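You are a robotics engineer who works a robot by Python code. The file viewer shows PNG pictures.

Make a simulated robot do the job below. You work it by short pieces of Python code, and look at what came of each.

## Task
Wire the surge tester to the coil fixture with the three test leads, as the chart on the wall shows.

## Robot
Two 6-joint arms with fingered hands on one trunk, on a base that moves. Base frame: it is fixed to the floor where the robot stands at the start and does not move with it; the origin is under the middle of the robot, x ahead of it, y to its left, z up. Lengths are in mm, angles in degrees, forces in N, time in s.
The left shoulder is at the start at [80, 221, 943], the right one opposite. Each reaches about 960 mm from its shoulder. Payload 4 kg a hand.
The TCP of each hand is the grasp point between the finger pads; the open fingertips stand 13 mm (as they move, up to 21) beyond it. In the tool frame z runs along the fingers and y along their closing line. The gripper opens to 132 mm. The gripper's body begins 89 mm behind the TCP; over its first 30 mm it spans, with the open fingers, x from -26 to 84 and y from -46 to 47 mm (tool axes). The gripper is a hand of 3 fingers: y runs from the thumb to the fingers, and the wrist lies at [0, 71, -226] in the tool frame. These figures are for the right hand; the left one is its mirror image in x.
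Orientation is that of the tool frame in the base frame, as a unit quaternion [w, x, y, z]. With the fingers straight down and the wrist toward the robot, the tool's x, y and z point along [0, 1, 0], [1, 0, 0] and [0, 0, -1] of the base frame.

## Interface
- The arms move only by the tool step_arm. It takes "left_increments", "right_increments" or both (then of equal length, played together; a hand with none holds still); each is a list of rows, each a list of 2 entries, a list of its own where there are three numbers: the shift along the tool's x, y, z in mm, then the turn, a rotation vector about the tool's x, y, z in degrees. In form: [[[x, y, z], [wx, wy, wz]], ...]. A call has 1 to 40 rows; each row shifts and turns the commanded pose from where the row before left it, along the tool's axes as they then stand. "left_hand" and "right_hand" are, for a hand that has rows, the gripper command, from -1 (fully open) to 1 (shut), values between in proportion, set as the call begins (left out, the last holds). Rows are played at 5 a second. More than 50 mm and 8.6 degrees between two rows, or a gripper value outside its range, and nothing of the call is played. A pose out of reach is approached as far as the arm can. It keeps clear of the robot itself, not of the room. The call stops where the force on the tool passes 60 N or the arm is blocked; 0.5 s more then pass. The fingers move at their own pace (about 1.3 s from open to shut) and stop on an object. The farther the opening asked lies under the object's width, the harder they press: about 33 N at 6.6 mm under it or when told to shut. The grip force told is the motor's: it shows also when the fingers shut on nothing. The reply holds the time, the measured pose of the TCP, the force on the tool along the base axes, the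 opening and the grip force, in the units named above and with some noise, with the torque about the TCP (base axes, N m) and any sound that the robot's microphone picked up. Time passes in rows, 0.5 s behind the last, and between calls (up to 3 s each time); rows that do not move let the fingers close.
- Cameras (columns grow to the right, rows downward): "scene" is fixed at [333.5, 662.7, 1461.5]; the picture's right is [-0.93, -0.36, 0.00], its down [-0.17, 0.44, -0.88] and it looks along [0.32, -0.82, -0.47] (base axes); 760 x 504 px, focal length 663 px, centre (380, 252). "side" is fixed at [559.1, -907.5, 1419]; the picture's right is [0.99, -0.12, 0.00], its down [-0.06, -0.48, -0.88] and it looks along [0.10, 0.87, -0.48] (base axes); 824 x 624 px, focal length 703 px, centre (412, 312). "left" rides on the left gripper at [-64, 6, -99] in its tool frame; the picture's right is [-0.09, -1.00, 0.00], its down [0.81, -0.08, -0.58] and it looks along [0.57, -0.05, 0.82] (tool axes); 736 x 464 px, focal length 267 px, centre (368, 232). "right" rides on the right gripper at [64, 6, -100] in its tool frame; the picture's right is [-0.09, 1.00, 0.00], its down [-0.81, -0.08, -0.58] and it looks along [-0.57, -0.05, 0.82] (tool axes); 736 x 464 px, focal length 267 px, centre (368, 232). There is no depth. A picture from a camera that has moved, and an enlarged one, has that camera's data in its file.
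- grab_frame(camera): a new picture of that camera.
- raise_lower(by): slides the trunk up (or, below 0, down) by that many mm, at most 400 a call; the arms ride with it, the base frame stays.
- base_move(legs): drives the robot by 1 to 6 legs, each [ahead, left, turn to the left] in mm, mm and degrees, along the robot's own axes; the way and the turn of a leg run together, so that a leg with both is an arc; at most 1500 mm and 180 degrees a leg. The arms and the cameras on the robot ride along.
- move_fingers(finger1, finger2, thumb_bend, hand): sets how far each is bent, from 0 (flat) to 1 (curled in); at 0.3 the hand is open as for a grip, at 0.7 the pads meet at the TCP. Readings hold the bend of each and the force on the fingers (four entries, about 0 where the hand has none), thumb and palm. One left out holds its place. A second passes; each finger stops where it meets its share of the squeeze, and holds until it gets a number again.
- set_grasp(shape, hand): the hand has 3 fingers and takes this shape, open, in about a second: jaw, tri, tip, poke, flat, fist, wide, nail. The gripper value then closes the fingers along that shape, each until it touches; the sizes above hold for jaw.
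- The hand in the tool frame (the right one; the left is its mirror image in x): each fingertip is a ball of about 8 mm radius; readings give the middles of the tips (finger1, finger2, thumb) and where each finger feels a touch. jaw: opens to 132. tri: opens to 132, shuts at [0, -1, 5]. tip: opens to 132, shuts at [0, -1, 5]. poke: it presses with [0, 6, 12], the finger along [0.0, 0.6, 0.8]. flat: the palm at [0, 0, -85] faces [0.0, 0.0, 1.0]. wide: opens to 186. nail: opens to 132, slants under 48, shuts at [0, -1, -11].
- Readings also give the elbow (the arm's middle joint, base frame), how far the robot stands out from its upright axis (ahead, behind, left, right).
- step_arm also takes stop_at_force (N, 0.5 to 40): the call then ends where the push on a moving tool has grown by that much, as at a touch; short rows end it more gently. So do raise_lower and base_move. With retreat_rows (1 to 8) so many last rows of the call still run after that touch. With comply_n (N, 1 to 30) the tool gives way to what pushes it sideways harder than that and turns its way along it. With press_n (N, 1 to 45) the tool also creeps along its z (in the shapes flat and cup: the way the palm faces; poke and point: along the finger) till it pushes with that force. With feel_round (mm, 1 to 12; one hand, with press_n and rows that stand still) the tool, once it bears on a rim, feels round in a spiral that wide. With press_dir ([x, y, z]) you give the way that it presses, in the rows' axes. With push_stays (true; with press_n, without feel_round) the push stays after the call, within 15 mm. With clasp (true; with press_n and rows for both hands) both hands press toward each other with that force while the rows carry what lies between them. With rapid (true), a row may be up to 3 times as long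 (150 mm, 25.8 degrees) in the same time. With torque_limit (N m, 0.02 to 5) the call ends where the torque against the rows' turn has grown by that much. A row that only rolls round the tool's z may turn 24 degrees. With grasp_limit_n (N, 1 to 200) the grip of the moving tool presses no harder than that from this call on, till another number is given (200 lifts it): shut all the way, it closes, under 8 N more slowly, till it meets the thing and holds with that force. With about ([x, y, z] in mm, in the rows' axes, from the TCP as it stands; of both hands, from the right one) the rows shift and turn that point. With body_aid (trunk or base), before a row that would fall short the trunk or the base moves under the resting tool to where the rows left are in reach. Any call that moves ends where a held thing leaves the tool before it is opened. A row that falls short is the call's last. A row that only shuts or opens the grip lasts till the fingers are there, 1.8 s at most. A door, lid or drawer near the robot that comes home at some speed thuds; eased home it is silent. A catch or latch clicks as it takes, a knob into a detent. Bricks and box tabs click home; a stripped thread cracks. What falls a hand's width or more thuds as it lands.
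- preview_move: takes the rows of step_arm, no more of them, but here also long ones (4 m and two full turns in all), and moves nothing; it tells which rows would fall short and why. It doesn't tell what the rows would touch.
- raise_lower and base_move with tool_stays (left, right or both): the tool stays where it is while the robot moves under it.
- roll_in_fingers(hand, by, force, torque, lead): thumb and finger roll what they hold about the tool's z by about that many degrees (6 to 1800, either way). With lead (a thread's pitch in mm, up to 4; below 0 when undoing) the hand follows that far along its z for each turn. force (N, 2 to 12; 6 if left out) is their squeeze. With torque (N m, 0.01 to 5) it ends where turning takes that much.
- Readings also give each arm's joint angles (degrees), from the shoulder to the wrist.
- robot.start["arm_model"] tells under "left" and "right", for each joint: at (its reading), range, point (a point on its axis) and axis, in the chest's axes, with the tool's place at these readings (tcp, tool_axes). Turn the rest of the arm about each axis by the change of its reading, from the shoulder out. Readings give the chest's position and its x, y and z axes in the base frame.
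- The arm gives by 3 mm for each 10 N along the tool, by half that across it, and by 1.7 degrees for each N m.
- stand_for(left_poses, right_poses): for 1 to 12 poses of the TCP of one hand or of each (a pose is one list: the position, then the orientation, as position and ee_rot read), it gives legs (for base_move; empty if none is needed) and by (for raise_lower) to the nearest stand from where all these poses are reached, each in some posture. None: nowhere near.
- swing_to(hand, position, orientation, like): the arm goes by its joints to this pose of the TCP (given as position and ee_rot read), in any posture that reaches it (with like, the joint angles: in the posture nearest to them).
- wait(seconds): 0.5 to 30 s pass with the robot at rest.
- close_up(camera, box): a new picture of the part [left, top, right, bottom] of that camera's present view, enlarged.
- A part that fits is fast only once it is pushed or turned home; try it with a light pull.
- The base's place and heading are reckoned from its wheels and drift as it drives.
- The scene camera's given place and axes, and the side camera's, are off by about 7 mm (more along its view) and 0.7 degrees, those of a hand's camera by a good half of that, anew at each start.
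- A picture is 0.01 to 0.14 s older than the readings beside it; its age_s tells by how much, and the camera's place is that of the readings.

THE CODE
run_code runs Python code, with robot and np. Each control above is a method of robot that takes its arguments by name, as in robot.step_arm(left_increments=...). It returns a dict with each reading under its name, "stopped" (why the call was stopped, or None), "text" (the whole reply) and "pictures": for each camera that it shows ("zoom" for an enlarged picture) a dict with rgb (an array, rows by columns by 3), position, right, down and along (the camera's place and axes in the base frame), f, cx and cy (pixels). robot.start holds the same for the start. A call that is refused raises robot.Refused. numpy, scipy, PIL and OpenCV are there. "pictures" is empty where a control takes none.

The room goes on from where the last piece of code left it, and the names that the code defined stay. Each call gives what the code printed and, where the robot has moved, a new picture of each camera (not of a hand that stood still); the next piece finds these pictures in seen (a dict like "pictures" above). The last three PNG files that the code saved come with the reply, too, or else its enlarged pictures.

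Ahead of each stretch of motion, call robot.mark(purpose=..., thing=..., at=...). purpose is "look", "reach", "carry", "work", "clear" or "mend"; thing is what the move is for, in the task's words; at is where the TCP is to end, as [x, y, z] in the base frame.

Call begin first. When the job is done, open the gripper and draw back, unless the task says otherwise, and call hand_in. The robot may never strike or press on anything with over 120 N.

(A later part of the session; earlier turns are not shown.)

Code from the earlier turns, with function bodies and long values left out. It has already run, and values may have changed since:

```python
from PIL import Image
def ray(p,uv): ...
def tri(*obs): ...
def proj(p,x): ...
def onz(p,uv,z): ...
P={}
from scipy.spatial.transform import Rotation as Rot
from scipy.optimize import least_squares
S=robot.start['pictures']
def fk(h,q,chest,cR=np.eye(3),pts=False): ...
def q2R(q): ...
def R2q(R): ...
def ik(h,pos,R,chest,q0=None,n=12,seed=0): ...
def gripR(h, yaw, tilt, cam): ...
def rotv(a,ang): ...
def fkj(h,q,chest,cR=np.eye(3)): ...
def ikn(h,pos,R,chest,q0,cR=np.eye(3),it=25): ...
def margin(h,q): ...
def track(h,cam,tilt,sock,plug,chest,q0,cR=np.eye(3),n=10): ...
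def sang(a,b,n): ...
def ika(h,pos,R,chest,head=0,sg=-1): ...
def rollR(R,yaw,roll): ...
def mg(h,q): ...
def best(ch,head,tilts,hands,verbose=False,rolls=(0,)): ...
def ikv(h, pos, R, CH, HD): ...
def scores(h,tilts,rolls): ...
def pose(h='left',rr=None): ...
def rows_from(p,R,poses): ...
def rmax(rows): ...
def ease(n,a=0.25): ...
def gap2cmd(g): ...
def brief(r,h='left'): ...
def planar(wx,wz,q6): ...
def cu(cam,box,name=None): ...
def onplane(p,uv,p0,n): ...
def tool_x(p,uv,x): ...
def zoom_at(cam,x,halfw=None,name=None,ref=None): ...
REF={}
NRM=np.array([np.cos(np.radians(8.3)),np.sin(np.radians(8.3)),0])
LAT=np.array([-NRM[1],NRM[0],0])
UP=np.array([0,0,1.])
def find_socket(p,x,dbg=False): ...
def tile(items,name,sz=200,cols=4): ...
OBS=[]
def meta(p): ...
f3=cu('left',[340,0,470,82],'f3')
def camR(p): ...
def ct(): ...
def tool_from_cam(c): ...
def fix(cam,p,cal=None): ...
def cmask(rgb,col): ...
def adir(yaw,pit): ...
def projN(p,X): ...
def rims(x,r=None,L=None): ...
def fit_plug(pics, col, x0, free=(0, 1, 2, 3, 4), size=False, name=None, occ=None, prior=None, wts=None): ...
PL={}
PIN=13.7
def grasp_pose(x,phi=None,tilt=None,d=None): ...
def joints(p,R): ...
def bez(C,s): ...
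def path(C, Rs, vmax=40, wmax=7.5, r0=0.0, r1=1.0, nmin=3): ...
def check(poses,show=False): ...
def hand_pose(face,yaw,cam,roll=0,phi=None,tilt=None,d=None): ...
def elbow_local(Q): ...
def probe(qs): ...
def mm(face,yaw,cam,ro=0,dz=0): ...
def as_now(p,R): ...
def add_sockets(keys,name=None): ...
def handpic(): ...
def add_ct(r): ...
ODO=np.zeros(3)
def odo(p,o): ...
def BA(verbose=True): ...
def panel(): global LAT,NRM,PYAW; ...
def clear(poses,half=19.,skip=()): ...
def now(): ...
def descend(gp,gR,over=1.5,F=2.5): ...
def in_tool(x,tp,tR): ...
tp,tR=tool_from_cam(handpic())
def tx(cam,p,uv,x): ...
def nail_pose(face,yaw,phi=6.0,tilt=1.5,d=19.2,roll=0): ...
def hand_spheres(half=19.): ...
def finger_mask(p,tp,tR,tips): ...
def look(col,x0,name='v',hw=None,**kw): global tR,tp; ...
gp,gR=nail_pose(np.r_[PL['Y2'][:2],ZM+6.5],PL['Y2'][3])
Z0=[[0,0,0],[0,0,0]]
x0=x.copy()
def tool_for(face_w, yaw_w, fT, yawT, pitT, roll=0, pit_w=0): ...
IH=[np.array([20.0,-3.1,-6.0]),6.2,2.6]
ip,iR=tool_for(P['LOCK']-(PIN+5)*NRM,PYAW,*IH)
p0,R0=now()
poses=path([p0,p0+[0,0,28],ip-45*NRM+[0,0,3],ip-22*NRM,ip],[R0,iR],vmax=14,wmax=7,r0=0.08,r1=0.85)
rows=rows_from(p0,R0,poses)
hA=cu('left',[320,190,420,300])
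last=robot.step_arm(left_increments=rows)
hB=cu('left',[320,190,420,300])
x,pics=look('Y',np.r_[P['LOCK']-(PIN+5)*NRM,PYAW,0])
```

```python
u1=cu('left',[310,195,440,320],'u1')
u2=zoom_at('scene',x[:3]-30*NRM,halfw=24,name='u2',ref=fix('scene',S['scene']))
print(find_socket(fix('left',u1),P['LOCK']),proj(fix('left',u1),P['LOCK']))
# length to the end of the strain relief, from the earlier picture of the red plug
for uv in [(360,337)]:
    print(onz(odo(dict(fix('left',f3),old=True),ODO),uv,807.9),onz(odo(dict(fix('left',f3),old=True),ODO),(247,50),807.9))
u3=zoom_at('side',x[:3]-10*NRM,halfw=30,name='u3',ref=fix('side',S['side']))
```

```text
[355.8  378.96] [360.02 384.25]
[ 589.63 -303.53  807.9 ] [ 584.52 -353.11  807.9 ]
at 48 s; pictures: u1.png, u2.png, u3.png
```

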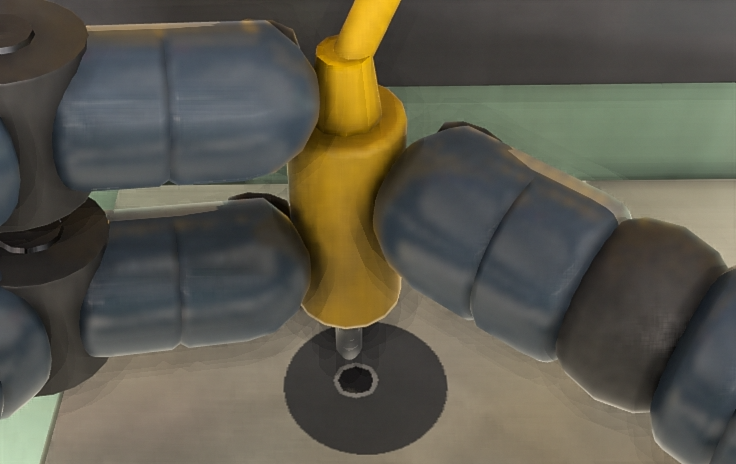

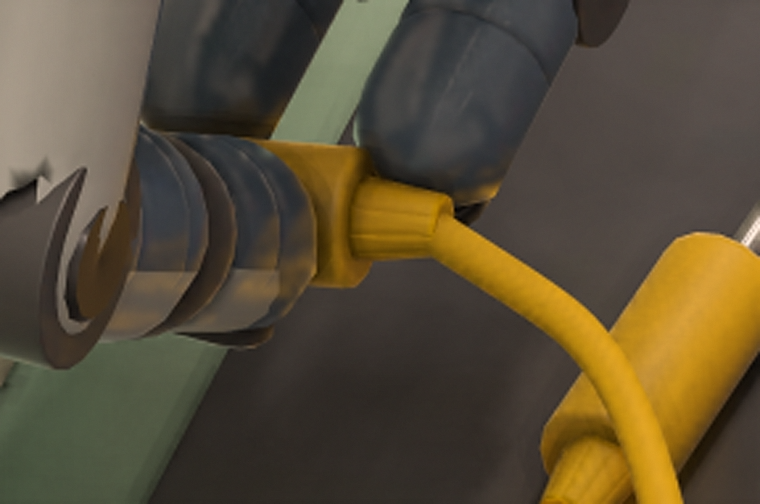

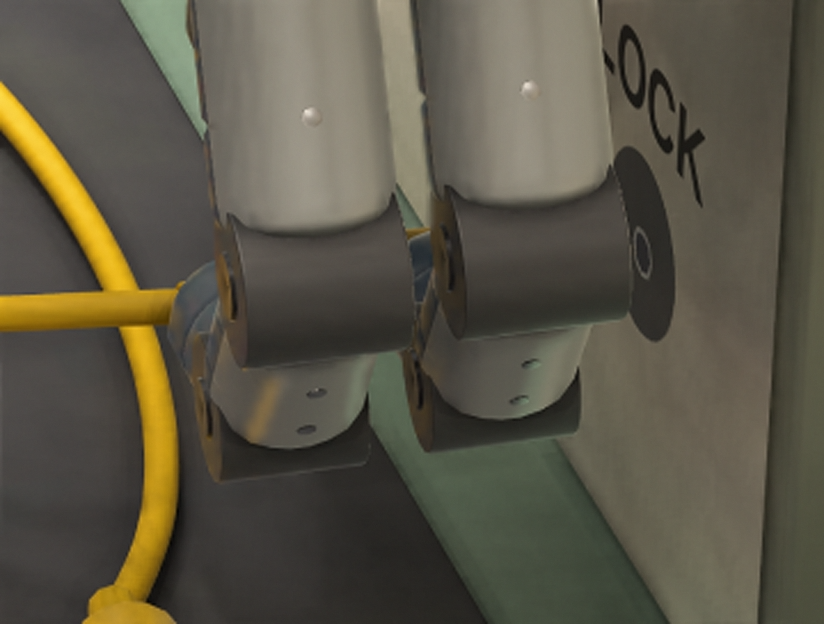

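```python
gm=[o for o in OBS if o[0]=='left' and o[3]=='Y1tip'][-1][1];xr,_,_=fit_plug([fix(c,REF['Y',c]) for c in ['scene','side']],'Y',PL['Y1']);print(xr)
for uv in [(373,330),(374,20)]:
    w=onz(fix('left',gm),uv,xr[2]);print((w-xr[:3])@adir(xr[3],0))
def retie(p,k):
    # shift the hand camera so that socket k is seen where it is
    q=fix('left',p);c=find_socket(q,P[k]);z=(P[k]-q['position'])@q['along'];e=(c-proj(q,P[k]))*z/q['f']
    o,d=ray(q,c);v=P[k]-o;s=v-(v@d)*d;q['position']=q['position']+s;print('camera shift',s);return q
def pts_fit(obs,x0,prior=None):
    def res(x):
        a=adir(x[3],x[4]);o=[]
        for p,s,uv,sg in obs:
            w=x[:3]+s*a;o+=list((proj(p,w)-uv)*((w-p['position'])@p['along'])/p['f']/sg)
        return np.array(o+list((x-x0)*1e-3))
    s=least_squares(res,np.array(x0,float));return s.x,s.fun[:-5]
def rel(x,k):
    t=x[:3]+14*adir(x[3],x[4])-P[k];print('tip rel socket: in %.1f left %.1f up %.1f | yaw err %.1f pitch %.1f'%(t@NRM,t@LAT,t[2],x[3]-PYAW,x[4]))
q1=retie(u1,'LOCK');q2=fix('scene',u2)
for st_ in [14.0,14.6]:
    xx,f=pts_fit([(q1,st_,np.array([349,360.]),.2),(q1,-36,np.array([343,48.]),.2),(q2,-36,np.array([441,220.]),.3),(q2,-28,np.array([358,217.]),.5)],x);print(xx,f);rel(xx,'LOCK')
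xs_,e,n=fit_plug([q1,q2],'Y',xx,occ=(tp,tR,last['left_fingertips']),name='v');print(xs_,e,n);rel(xs_,'LOCK')
```

```text
[705.95 -63.12 808.15 -86.85  -0.5 ]
14.364091770933868
-36.10649792306729
camera shift [0.35 0.61 0.55]
[749.09 -18.47 842.41   8.4   -2.65] [ 0.02  0.   -0.2   1.54  1.3   1.47  0.92 -0.06]
tip rel socket: in -4.2 left -0.9 up 0.2 | yaw err 0.2 pitch -2.7
[749.07 -18.48 842.1    8.4   -3.17] [ 0.02  0.01 -0.2   1.56  1.31  1.43  0.94  0.04]
tip rel socket: in -4.2 left -0.9 up -0.3 | yaw err 0.2 pitch -3.2
[749.67 -18.26 840.41   6.23  -8.33] 0.1676293285453859 [44, 21]
tip rel socket: in -3.7 left -1.3 up -3.2 | yaw err -2.0 pitch -8.3
at 48 s; pictures: v.png
```

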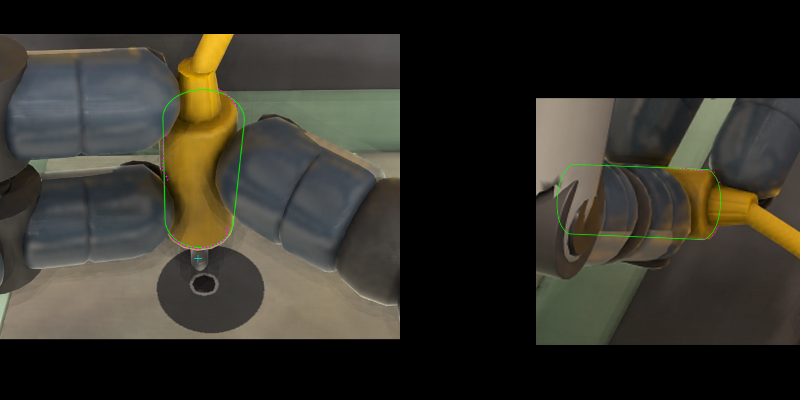

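```python
def adjust(x,k,depth,n=2,left=0,up=0,rot=True):
    # rows that bring the held plug x onto the socket's axis with its tip at the given depth
    p0,R0=now();a=adir(x[3],x[4]);tip=x[:3]+14*a;goal=P[k]+depth*NRM+left*LAT+up*UP
    ax=np.cross(a,NRM) if rot else np.zeros(3);ps=[]
    for s in np.arange(1,n+1)/n:
        Q=Rot.from_rotvec(ax*s).as_matrix();ps.append((tip+(goal-tip)*s+Q@(p0-tip),Q@R0))
    return rows_from(p0,R0,ps),ps
xx=np.array([749.08,-18.47,842.25,8.4,-3.0]);tpA,tRA=tool_from_cam(handpic());print(in_tool(xx,tpA,tRA))
rows,ps=adjust(xx,'LOCK',-1.5)
robot.mark(purpose='carry',thing='yellow test lead',at=(ps[-1][0]+15.5*NRM).tolist())
last=robot.step_arm(left_increments=rows,stop_at_force=2);brief(last);add_ct(last);print(now()[0],ps[-1][0])
u1=cu('left',[310,195,440,320],'u1')
u2=zoom_at('scene',xx[:3]-30*NRM,halfw=24,name='u2',ref=fix('scene',S['scene']))
```

```text
(array([20.14, -3.59, -5.27]), array([ 0.99, -0.11,  0.1 ]))
t 48.4 stopped None
  position [732.4, -20.8, 835.1]
  ee_rot [-0.009, 0.999, 0.014, 0.048]
  contact_force [-0.5, -0.4, 0.4]
  wrist_torque [-0.02, 0.01, -0.04]
  finger_gap 6.6
  grip_force 4.8
  finger forces [3.0, 1.8, 0.0, 0.1, 4.4, 0.0]
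  fingertips [[-12.1, 11.0, -11.4], [12.6, 11.1, -10.7], [-0.1, -12.2, -12.2]]
  joint angles [-6.5, -3.2, 0.0, 89.8, -38.7, -101.3, -62.8]
  chest [244.6, -118.0, 1493.3] [241.3, -118.3, -19.8]
  > left joints allow a turn about the tool's z of: [100.0, -30.0]
[732.91 -20.61 834.74] [732.07 -20.56 834.91]
at 48 s; pictures: scene, left, side, u1.png, u2.png
```

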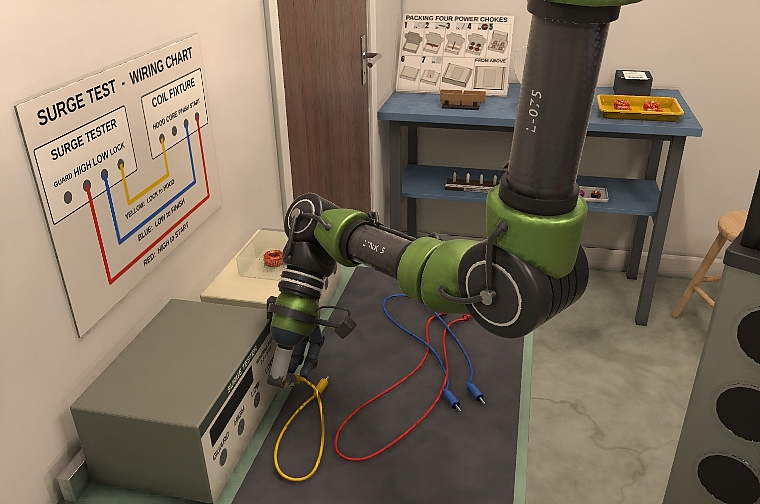

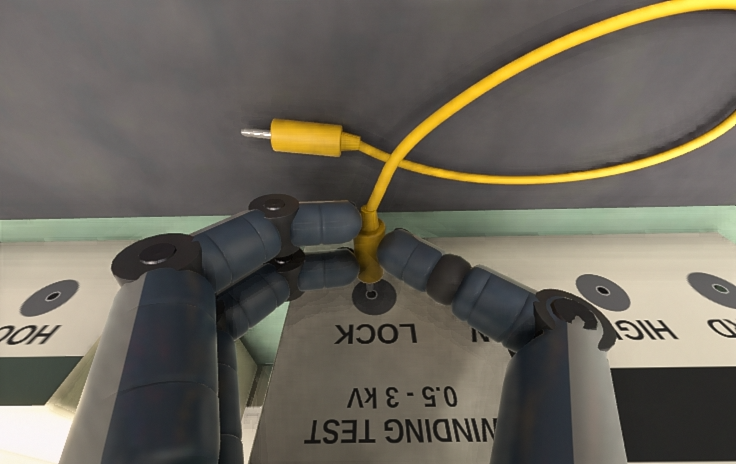

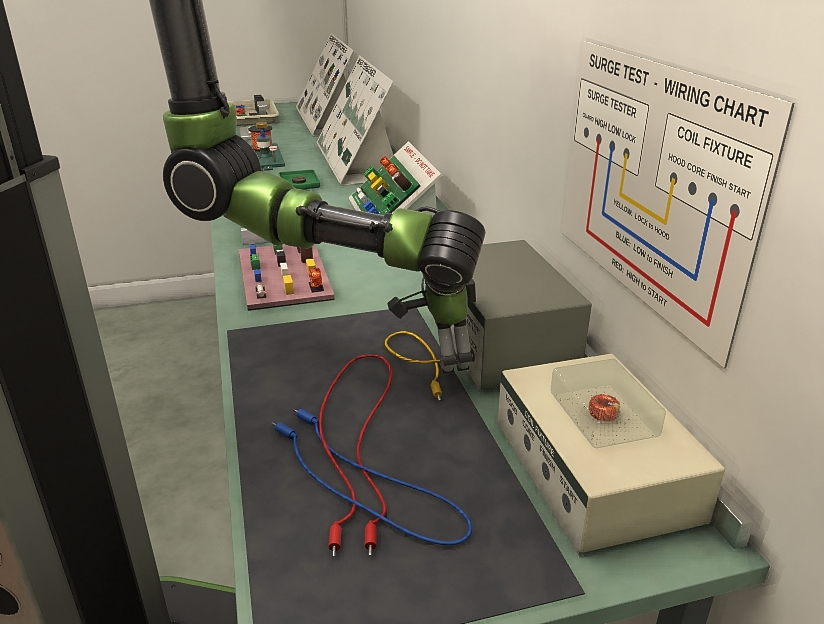

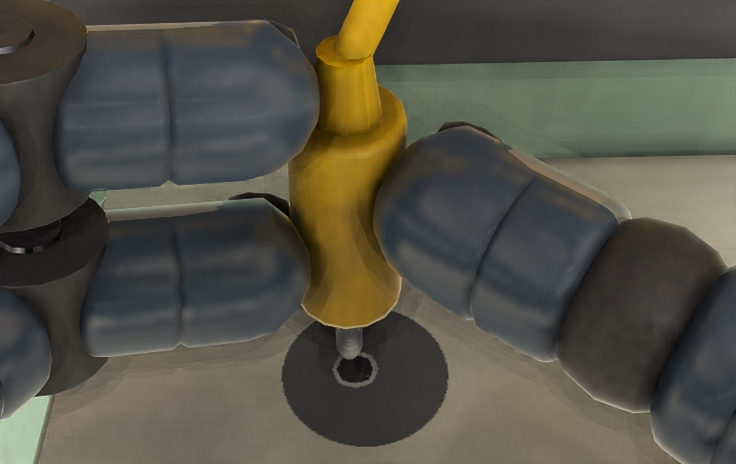

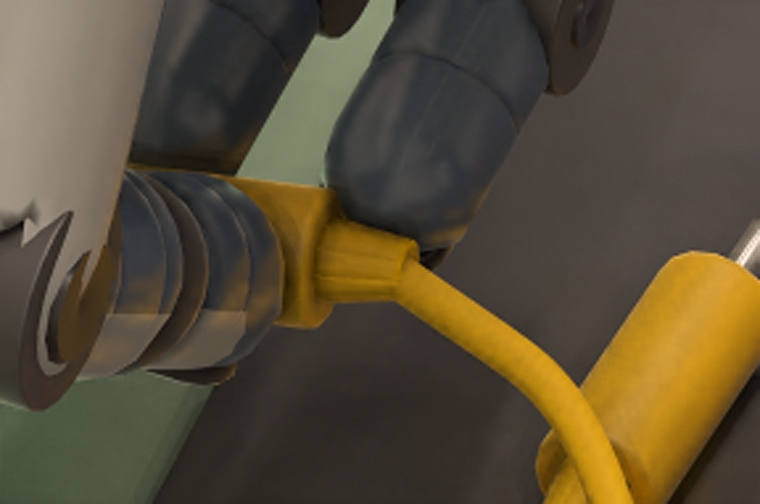

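```python
def retie(p,k,c=None):
    q=fix('left',p);c=find_socket(q,P[k]) if c is None else np.array(c,float)
    o,d=ray(q,c);v=P[k]-o;s=v-(v@d)*d;q['position']=q['position']+s;print('camera shift',s);return q
q1=retie(u1,'LOCK',(355,369.5));q2=fix('scene',u2)
xx,f=pts_fit([(q1,14.35,np.array([349,360.]),.2),(q1,-36,np.array([343,48.]),.2),(q2,-36,np.array([406,265.]),.3),(q2,-28,np.array([325,256.]),.5)],xx);print(xx,f);rel(xx,'LOCK')
```

```text
camera shift [-0.28 -0.84 -0.55]
[751.98 -17.84 840.75   7.95  -0.31] [-0.    0.03 -0.28  1.7   1.53  1.49  0.71  0.46]
tip rel socket: in -1.2 left -0.8 up -0.9 | yaw err -0.2 pitch -0.3
at 48 s; pictures: none, as the robot has not moved
```

```python
p0,R0=now();c=0.85*LAT+0.9*UP
ps=[(p0+c+s*NRM,R0) for s in [0,0.8,2,3.5,5.2,7.2]]
robot.mark(purpose='work',thing='yellow test lead',at=(p0+c+15.2*NRM).tolist())
last=robot.step_arm(left_increments=rows_from(p0,R0,ps),stop_at_force=2.5);brief(last);add_ct(last);print(now()[0],ps[-1][0])
u1=cu('left',[310,195,440,320],'u1')
u2=zoom_at('scene',xx[:3]-30*NRM,halfw=24,name='u2',ref=fix('scene',S['scene']))
```

```text
t 50.4 stopped stopped in row 6 (left hand): the force on the tool changed by as much as was asked; the commanded pose now lies on the row's line, as far along as the tool got
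  position [737.0, -19.2, 835.0]
  ee_rot [-0.009, 0.999, 0.014, 0.049]
  contact_force [-0.4, -0.4, -0.3]
  wrist_torque [0.0, -0.02, 0.02]
  finger_gap 6.0
  grip_force 4.7
  finger forces [2.4, 1.9, 0.1, 0.0, 4.2, 0.0]
  fingertips [[-12.1, 11.0, -11.4], [12.6, 11.1, -10.7], [-0.1, -12.2, -12.2]]
  joint angles [-6.0, -2.7, 0.0, 89.4, -38.9, -100.9, -63.3]
  chest [244.7, -118.0, 1493.3] [241.2, -118.3, -19.8]
  > left joints allow a turn about the tool's z of: [100.0, -30.0]
  > stopped in row 6 (left hand): the force on the tool changed by as much as was asked; the commanded pose now lies on the row's line, as far along as the tool got
[737.18 -19.28 835.57] [739.91 -18.74 835.64]
at 50 s; pictures: scene, left, side, u1.png, u2.png
```

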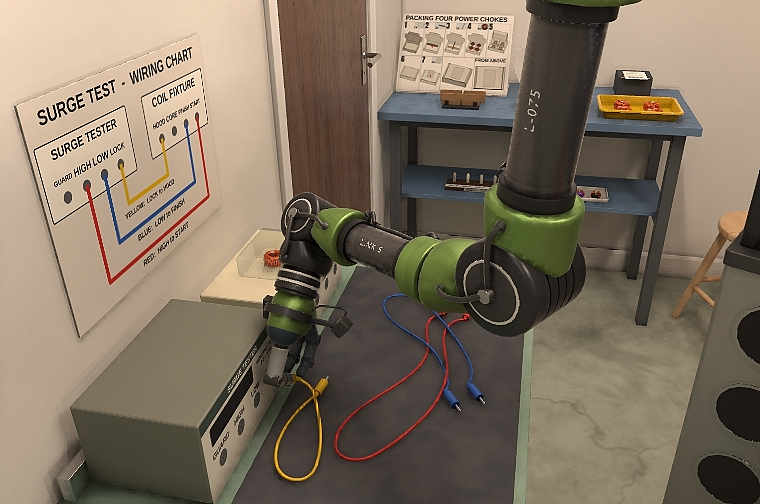

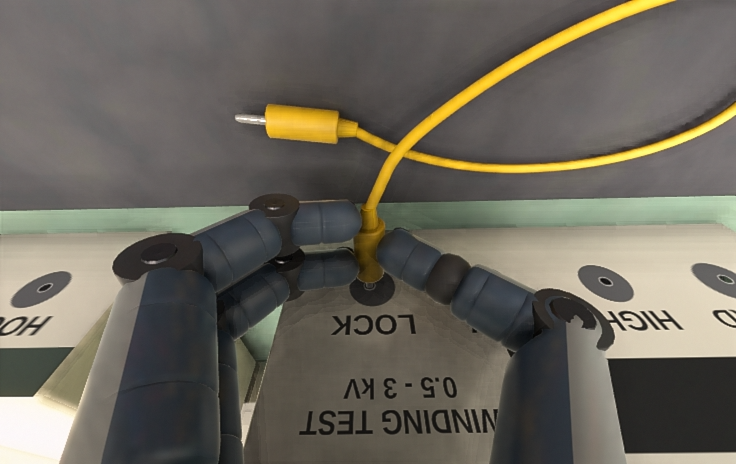

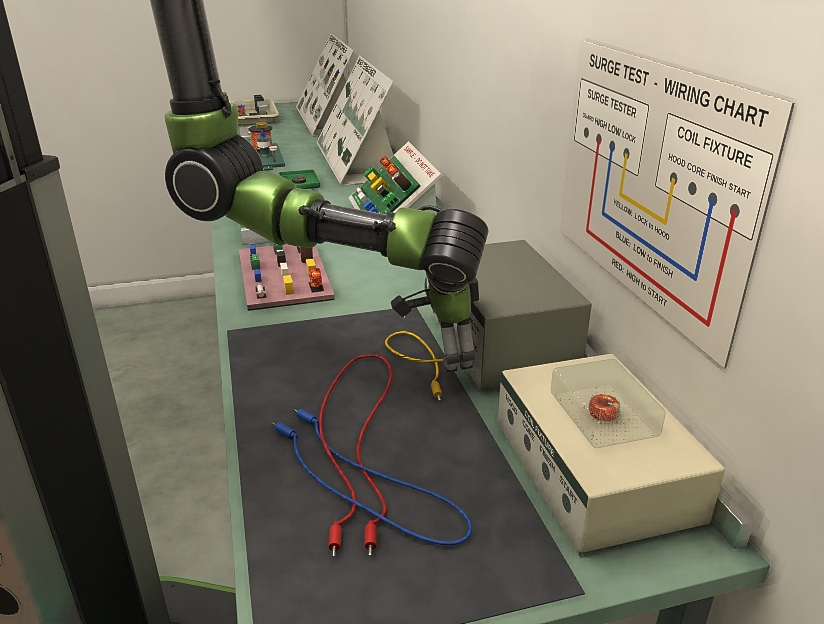

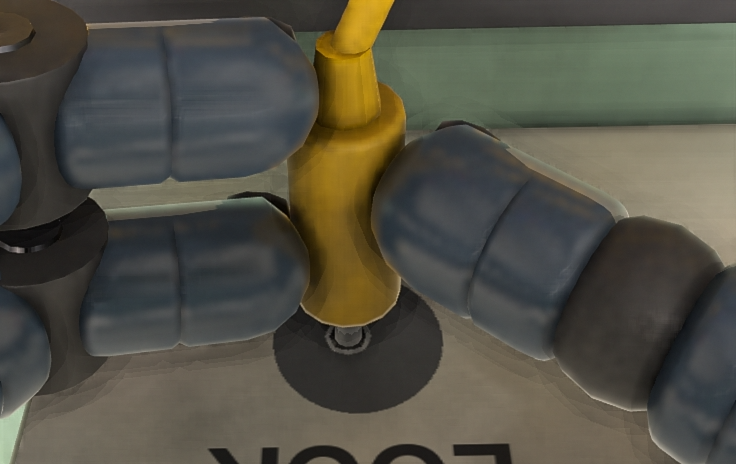

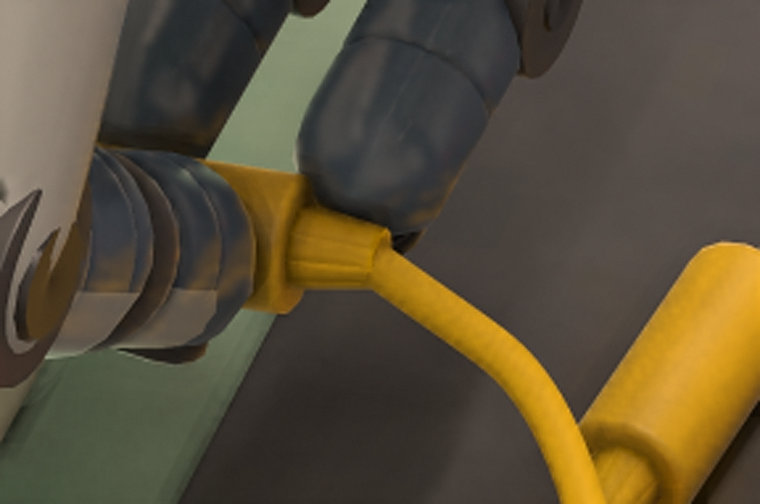

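```python
def push(dists,**kw):
    p0,R0=now();return robot.step_arm(left_increments=rows_from(p0,R0,[(p0+s*NRM,R0) for s in dists]),**kw)
def depth_view(k,col='Y'):
    u1=cu('left',[310,195,440,320],'u1')
    u2=zoom_at('scene',P[k]-28*NRM,halfw=26,name='u2',ref=fix('scene',S['scene']));u3=zoom_at('side',P[k]-20*NRM,halfw=30,name='u3',ref=fix('side',S['side']))
    print('relief end when home: scene',proj(fix('scene',u2),P[k]-36*NRM),'per mm',proj(fix('scene',u2),P[k]-37*NRM)-proj(fix('scene',u2),P[k]-36*NRM),'side',proj(fix('side',u3),P[k]-36*NRM))
    return u1,u2,u3
last=push([1.5,3,4.5,6,7.5],stop_at_force=6);brief(last);print(now()[0])
u1,u2,u3=depth_view('LOCK')
```

```text
t 52.2 stopped stopped in row 5 (left hand): the force on the tool changed by as much as was asked; the commanded pose now lies on the row's line, as far along as the tool got
  position [742.1, -17.5, 835.5]
  ee_rot [-0.009, 0.999, 0.014, 0.049]
  contact_force [-2.0, 1.3, -0.1]
  wrist_torque [0.03, -0.05, -0.02]
  finger_gap 6.0
  grip_force 4.8
  finger forces [3.0, 1.9, 0.1, 0.0, 4.7, 0.0]
  fingertips [[-12.1, 11.0, -11.4], [12.6, 11.1, -10.7], [-0.1, -12.2, -12.2]]
  joint angles [-5.6, -2.0, 0.0, 88.7, -39.0, -100.7, -63.6]
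  chest [244.5, -118.0, 1493.3] [241.3, -118.3, -19.8]
  > left joints allow a turn about the tool's z of: [100.0, -30.0]
  > stopped in row 5 (left hand): the force on the tool changed by as much as was asked; the commanded pose now lies on the row's line, as far along as the tool got
[742.86 -17.44 836.1 ]
relief end when home: scene [455.05 262.22] per mm [9.46 1.32] side [274.83 332.52]
at 52 s; pictures: scene, left, side, u1.png, u2.png, u3.png
```

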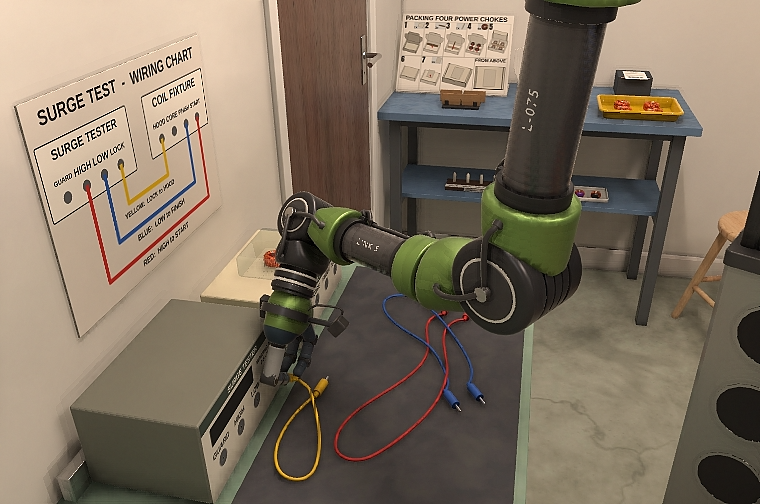

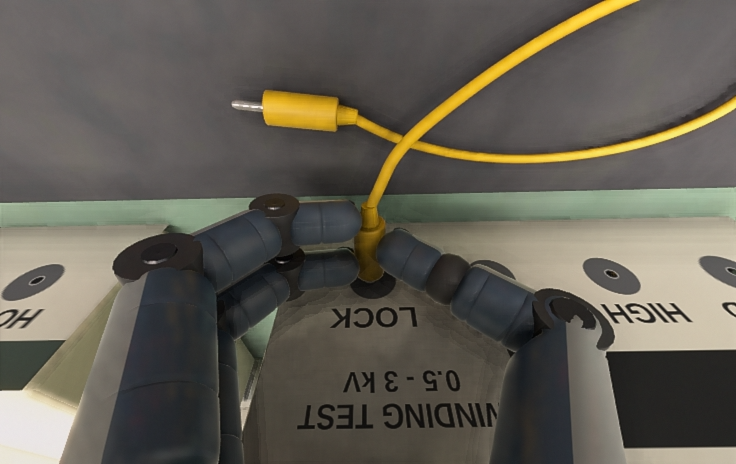

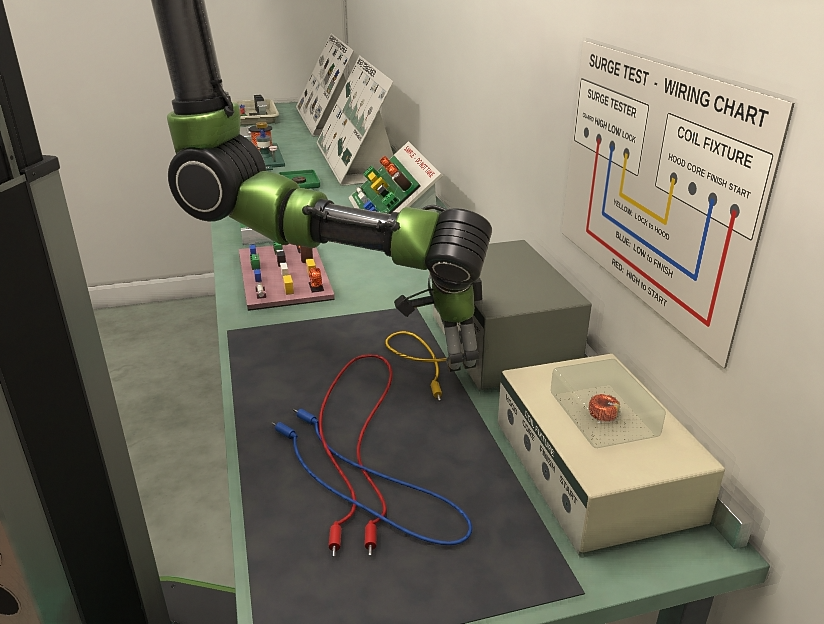

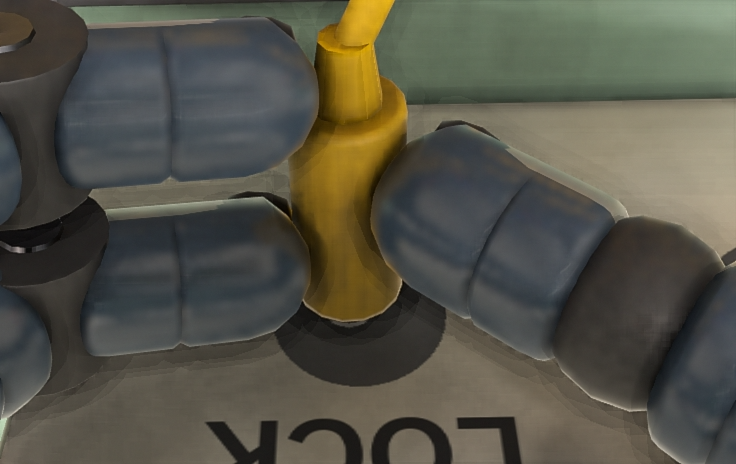

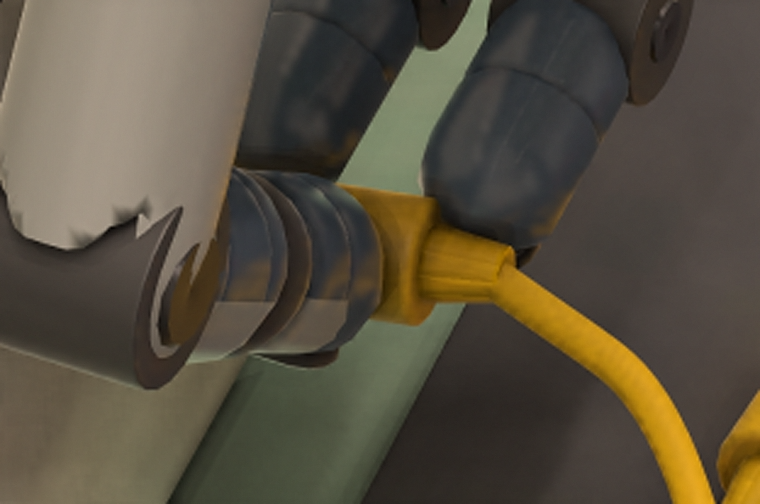

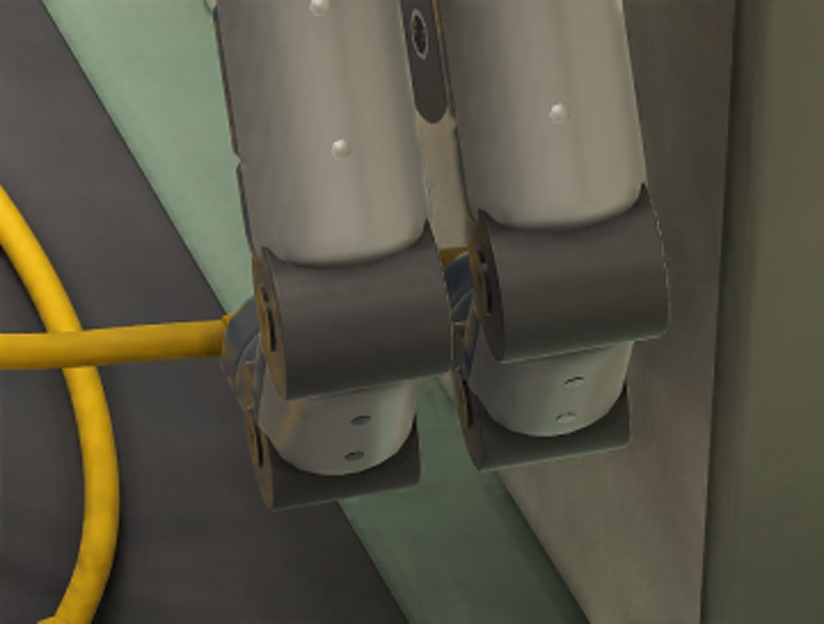

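```python
robot.mark(purpose='work',thing='yellow test lead',at=(now()[0]+5.5*NRM).tolist())
last=push([0,0,1.5,3,4.5,5.8,7,8],stop_at_force=14,left_hand=1,grasp_limit_n=11);brief(last);print(now()[0])
u1,u2,u3=depth_view('LOCK')
```

```text
t 54.0 stopped None
  position [744.6, -17.8, 836.1]
  ee_rot [-0.009, 0.999, 0.014, 0.048]
  contact_force [-12.1, -1.6, 0.8]
  wrist_torque [0.01, -0.08, 0.02]
  finger_gap 5.3
  grip_force 11.7
  finger forces [7.4, 5.0, 0.0, 0.0, 9.8, 0.0]
  fingertips [[-12.6, 11.0, -9.7], [12.2, 10.6, -10.4], [0.1, -10.6, -13.3]]
  joint angles [-5.1, -1.4, 0.0, 88.0, -39.0, -100.5, -64.0]
  chest [242.1, -119.2, 1494.0] [241.1, -118.3, -19.8]
  > left joints allow a turn about the tool's z of: [100.0, -30.0]
[745.07 -17.98 836.55]
relief end when home: scene [455.05 262.22] per mm [9.46 1.32] side [274.83 332.52]
at 54 s; pictures: scene, side, u1.png, u2.png, u3.png
```

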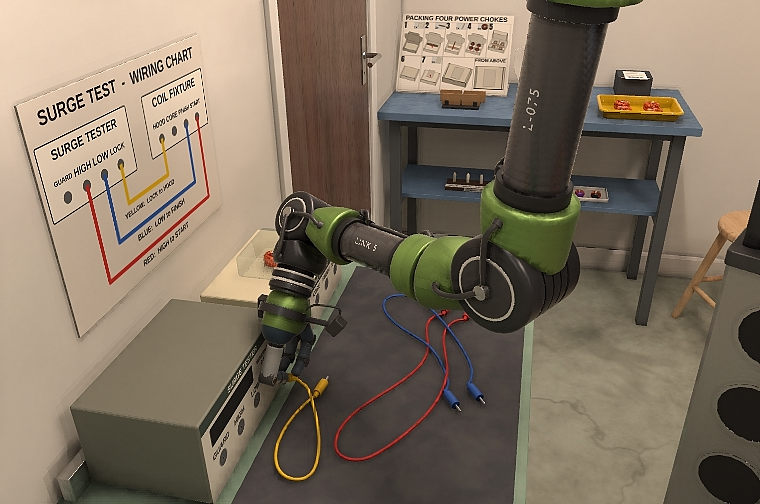

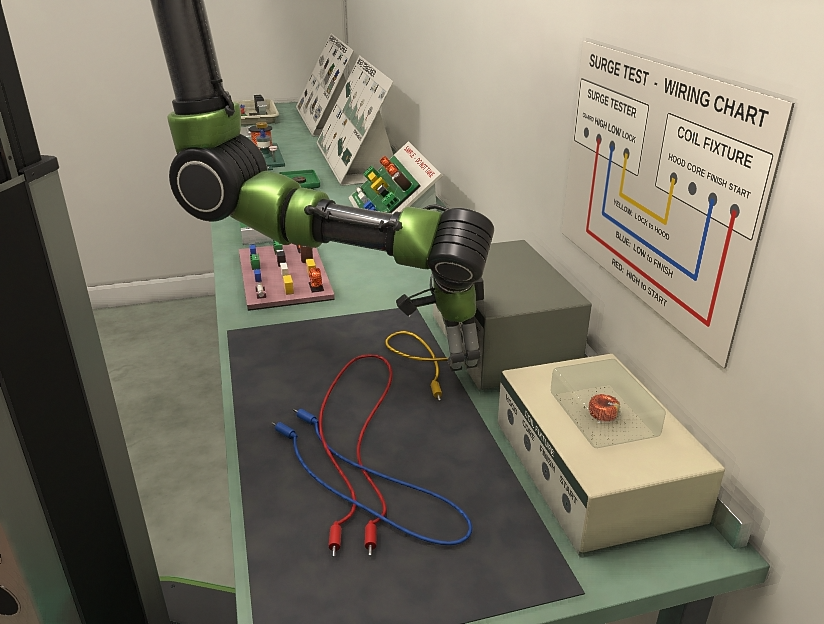

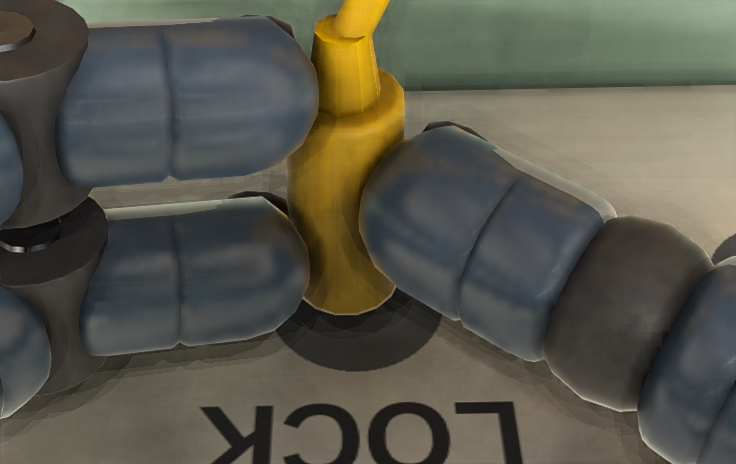

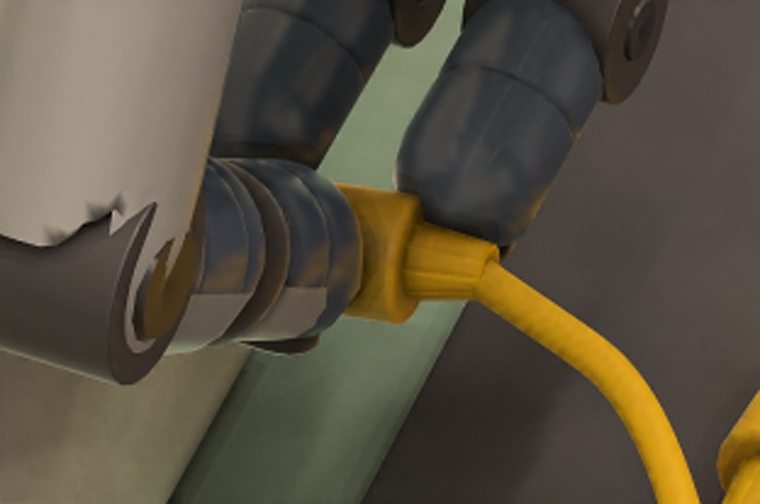

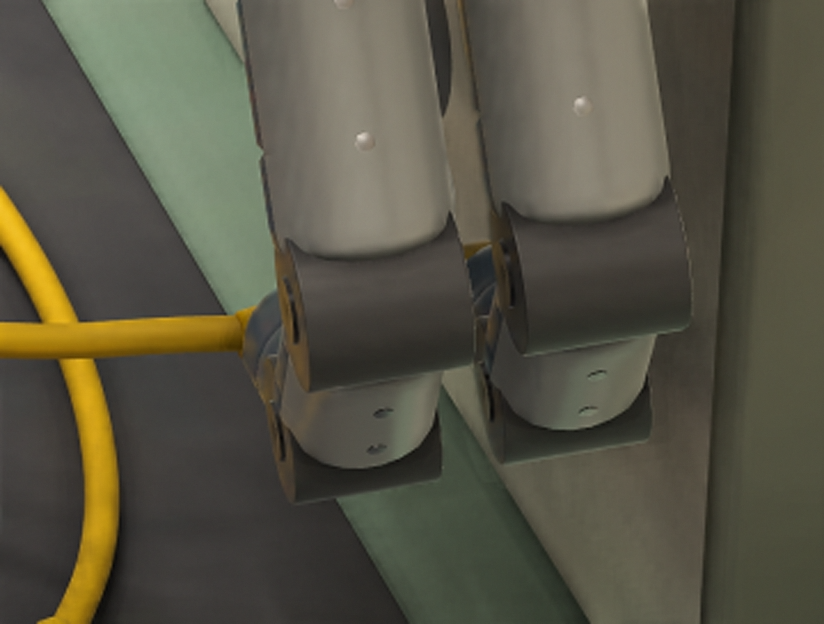

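```python
last=push([0,0,1.5,3,4.5,5.8,7],stop_at_force=9,left_hand=1,grasp_limit_n=16);brief(last);print(now()[0])
u1,u2,u3=depth_view('LOCK')
```

```text
t 56.3 stopped stopped in row 7 (left hand): the force on the tool changed by as much as was asked; the commanded pose now lies on the row's line, as far along as the tool got
  position [749.2, -17.2, 836.0]
  ee_rot [-0.008, 0.999, 0.014, 0.05]
  contact_force [-6.7, -3.6, 0.1]
  wrist_torque [-0.03, -0.11, 0.04]
  finger_gap 5.8
  grip_force 15.7
  finger forces [9.9, 8.0, 0.0, 0.0, 12.3, 0.1]
  fingertips [[-12.1, 11.8, -10.7], [12.2, 10.6, -10.4], [-0.4, -9.8, -13.6]]
  joint angles [-4.9, -1.2, 0.0, 87.8, -39.1, -100.1, -64.1]
  chest [244.8, -118.9, 1493.5] [241.5, -118.3, -19.8]
  > left joints allow a turn about the tool's z of: [100.0, -30.0]
  > heard: snap
  > stopped in row 7 (left hand): the force on the tool changed by as much as was asked; the commanded pose now lies on the row's line, as far along as the tool got
[749.76 -17.26 835.93]
relief end when home: scene [455.05 262.22] per mm [9.46 1.32] side [274.83 332.52]
at 56 s; pictures: scene, left, side, u1.png, u2.png, u3.png
```

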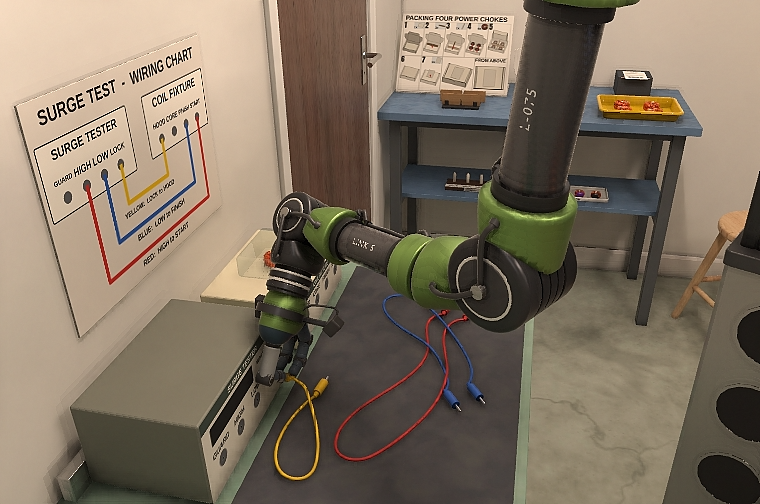

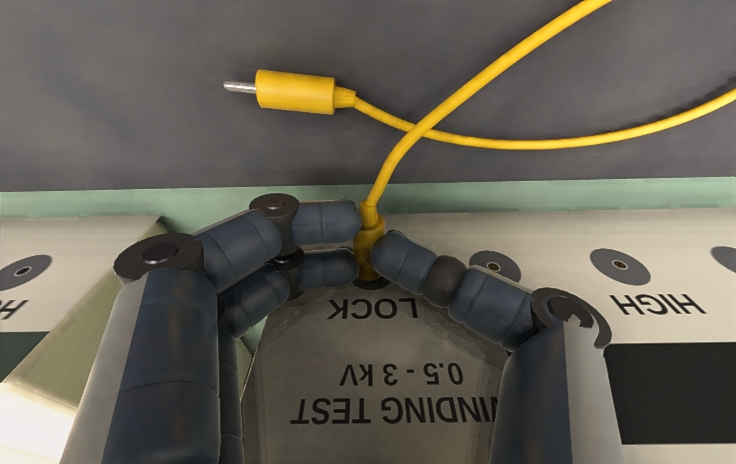

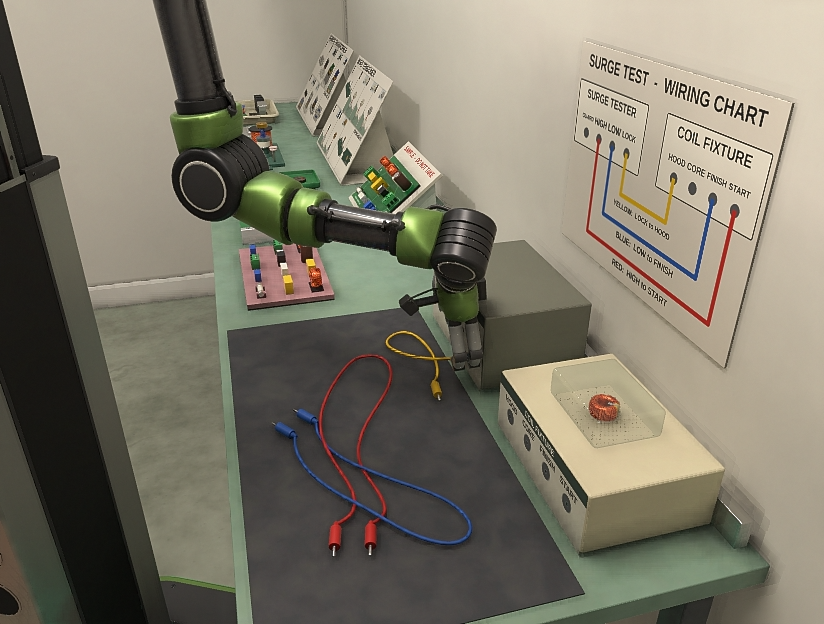

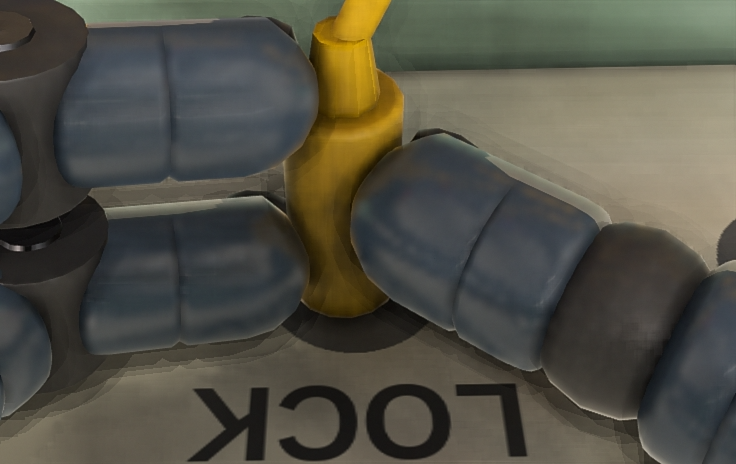

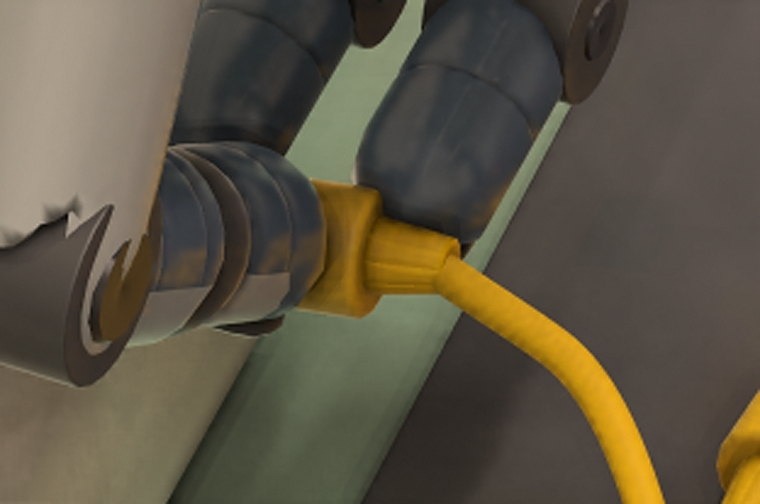

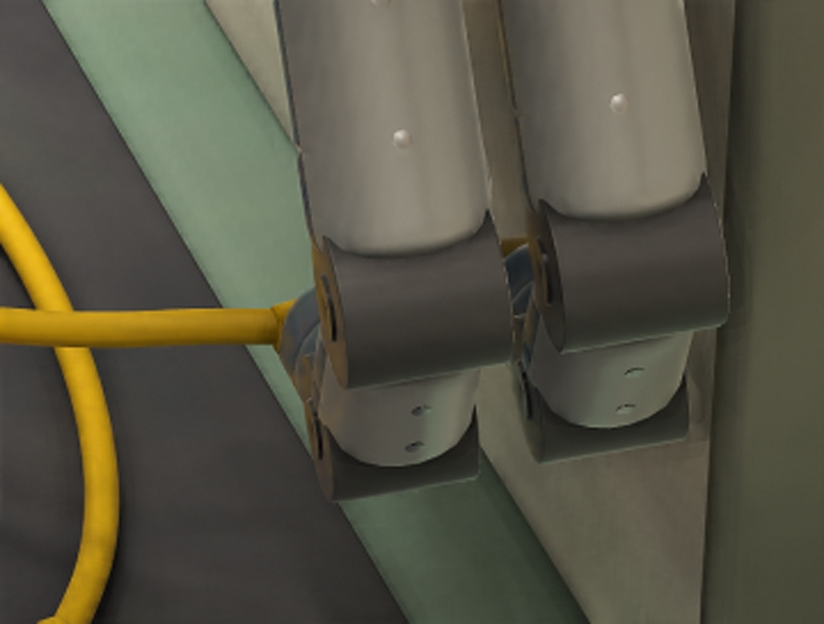

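```python
last=push([-1.5,-3,-4,-4.8,-4.8,-4.8],stop_at_force=10.5);brief(last);print(now()[0])
u1,u2,u3=depth_view('LOCK')
```

```text
t 57.7 stopped None
  position [748.9, -18.2, 835.9]
  ee_rot [-0.009, 0.999, 0.014, 0.051]
  contact_force [5.1, 1.9, 1.4]
  wrist_torque [-0.02, -0.01, 0.0]
  finger_gap 5.8
  grip_force 16.1
  finger forces [7.1, 6.8, 0.0, 0.0, 13.5, 0.0]
  fingertips [[-12.1, 11.8, -10.7], [12.3, 9.8, -10.3], [-0.4, -9.8, -13.6]]
  joint angles [-5.2, -1.4, 0.0, 88.2, -39.1, -100.3, -63.8]
  chest [245.8, -118.7, 1493.3] [241.3, -118.3, -19.8]
  > left joints allow a turn about the tool's z of: [100.0, -30.0]
[749.34 -17.94 836.14]
relief end when home: scene [455.05 262.22] per mm [9.46 1.32] side [274.83 332.52]
at 58 s; pictures: scene, side, u1.png, u2.png, u3.png
```

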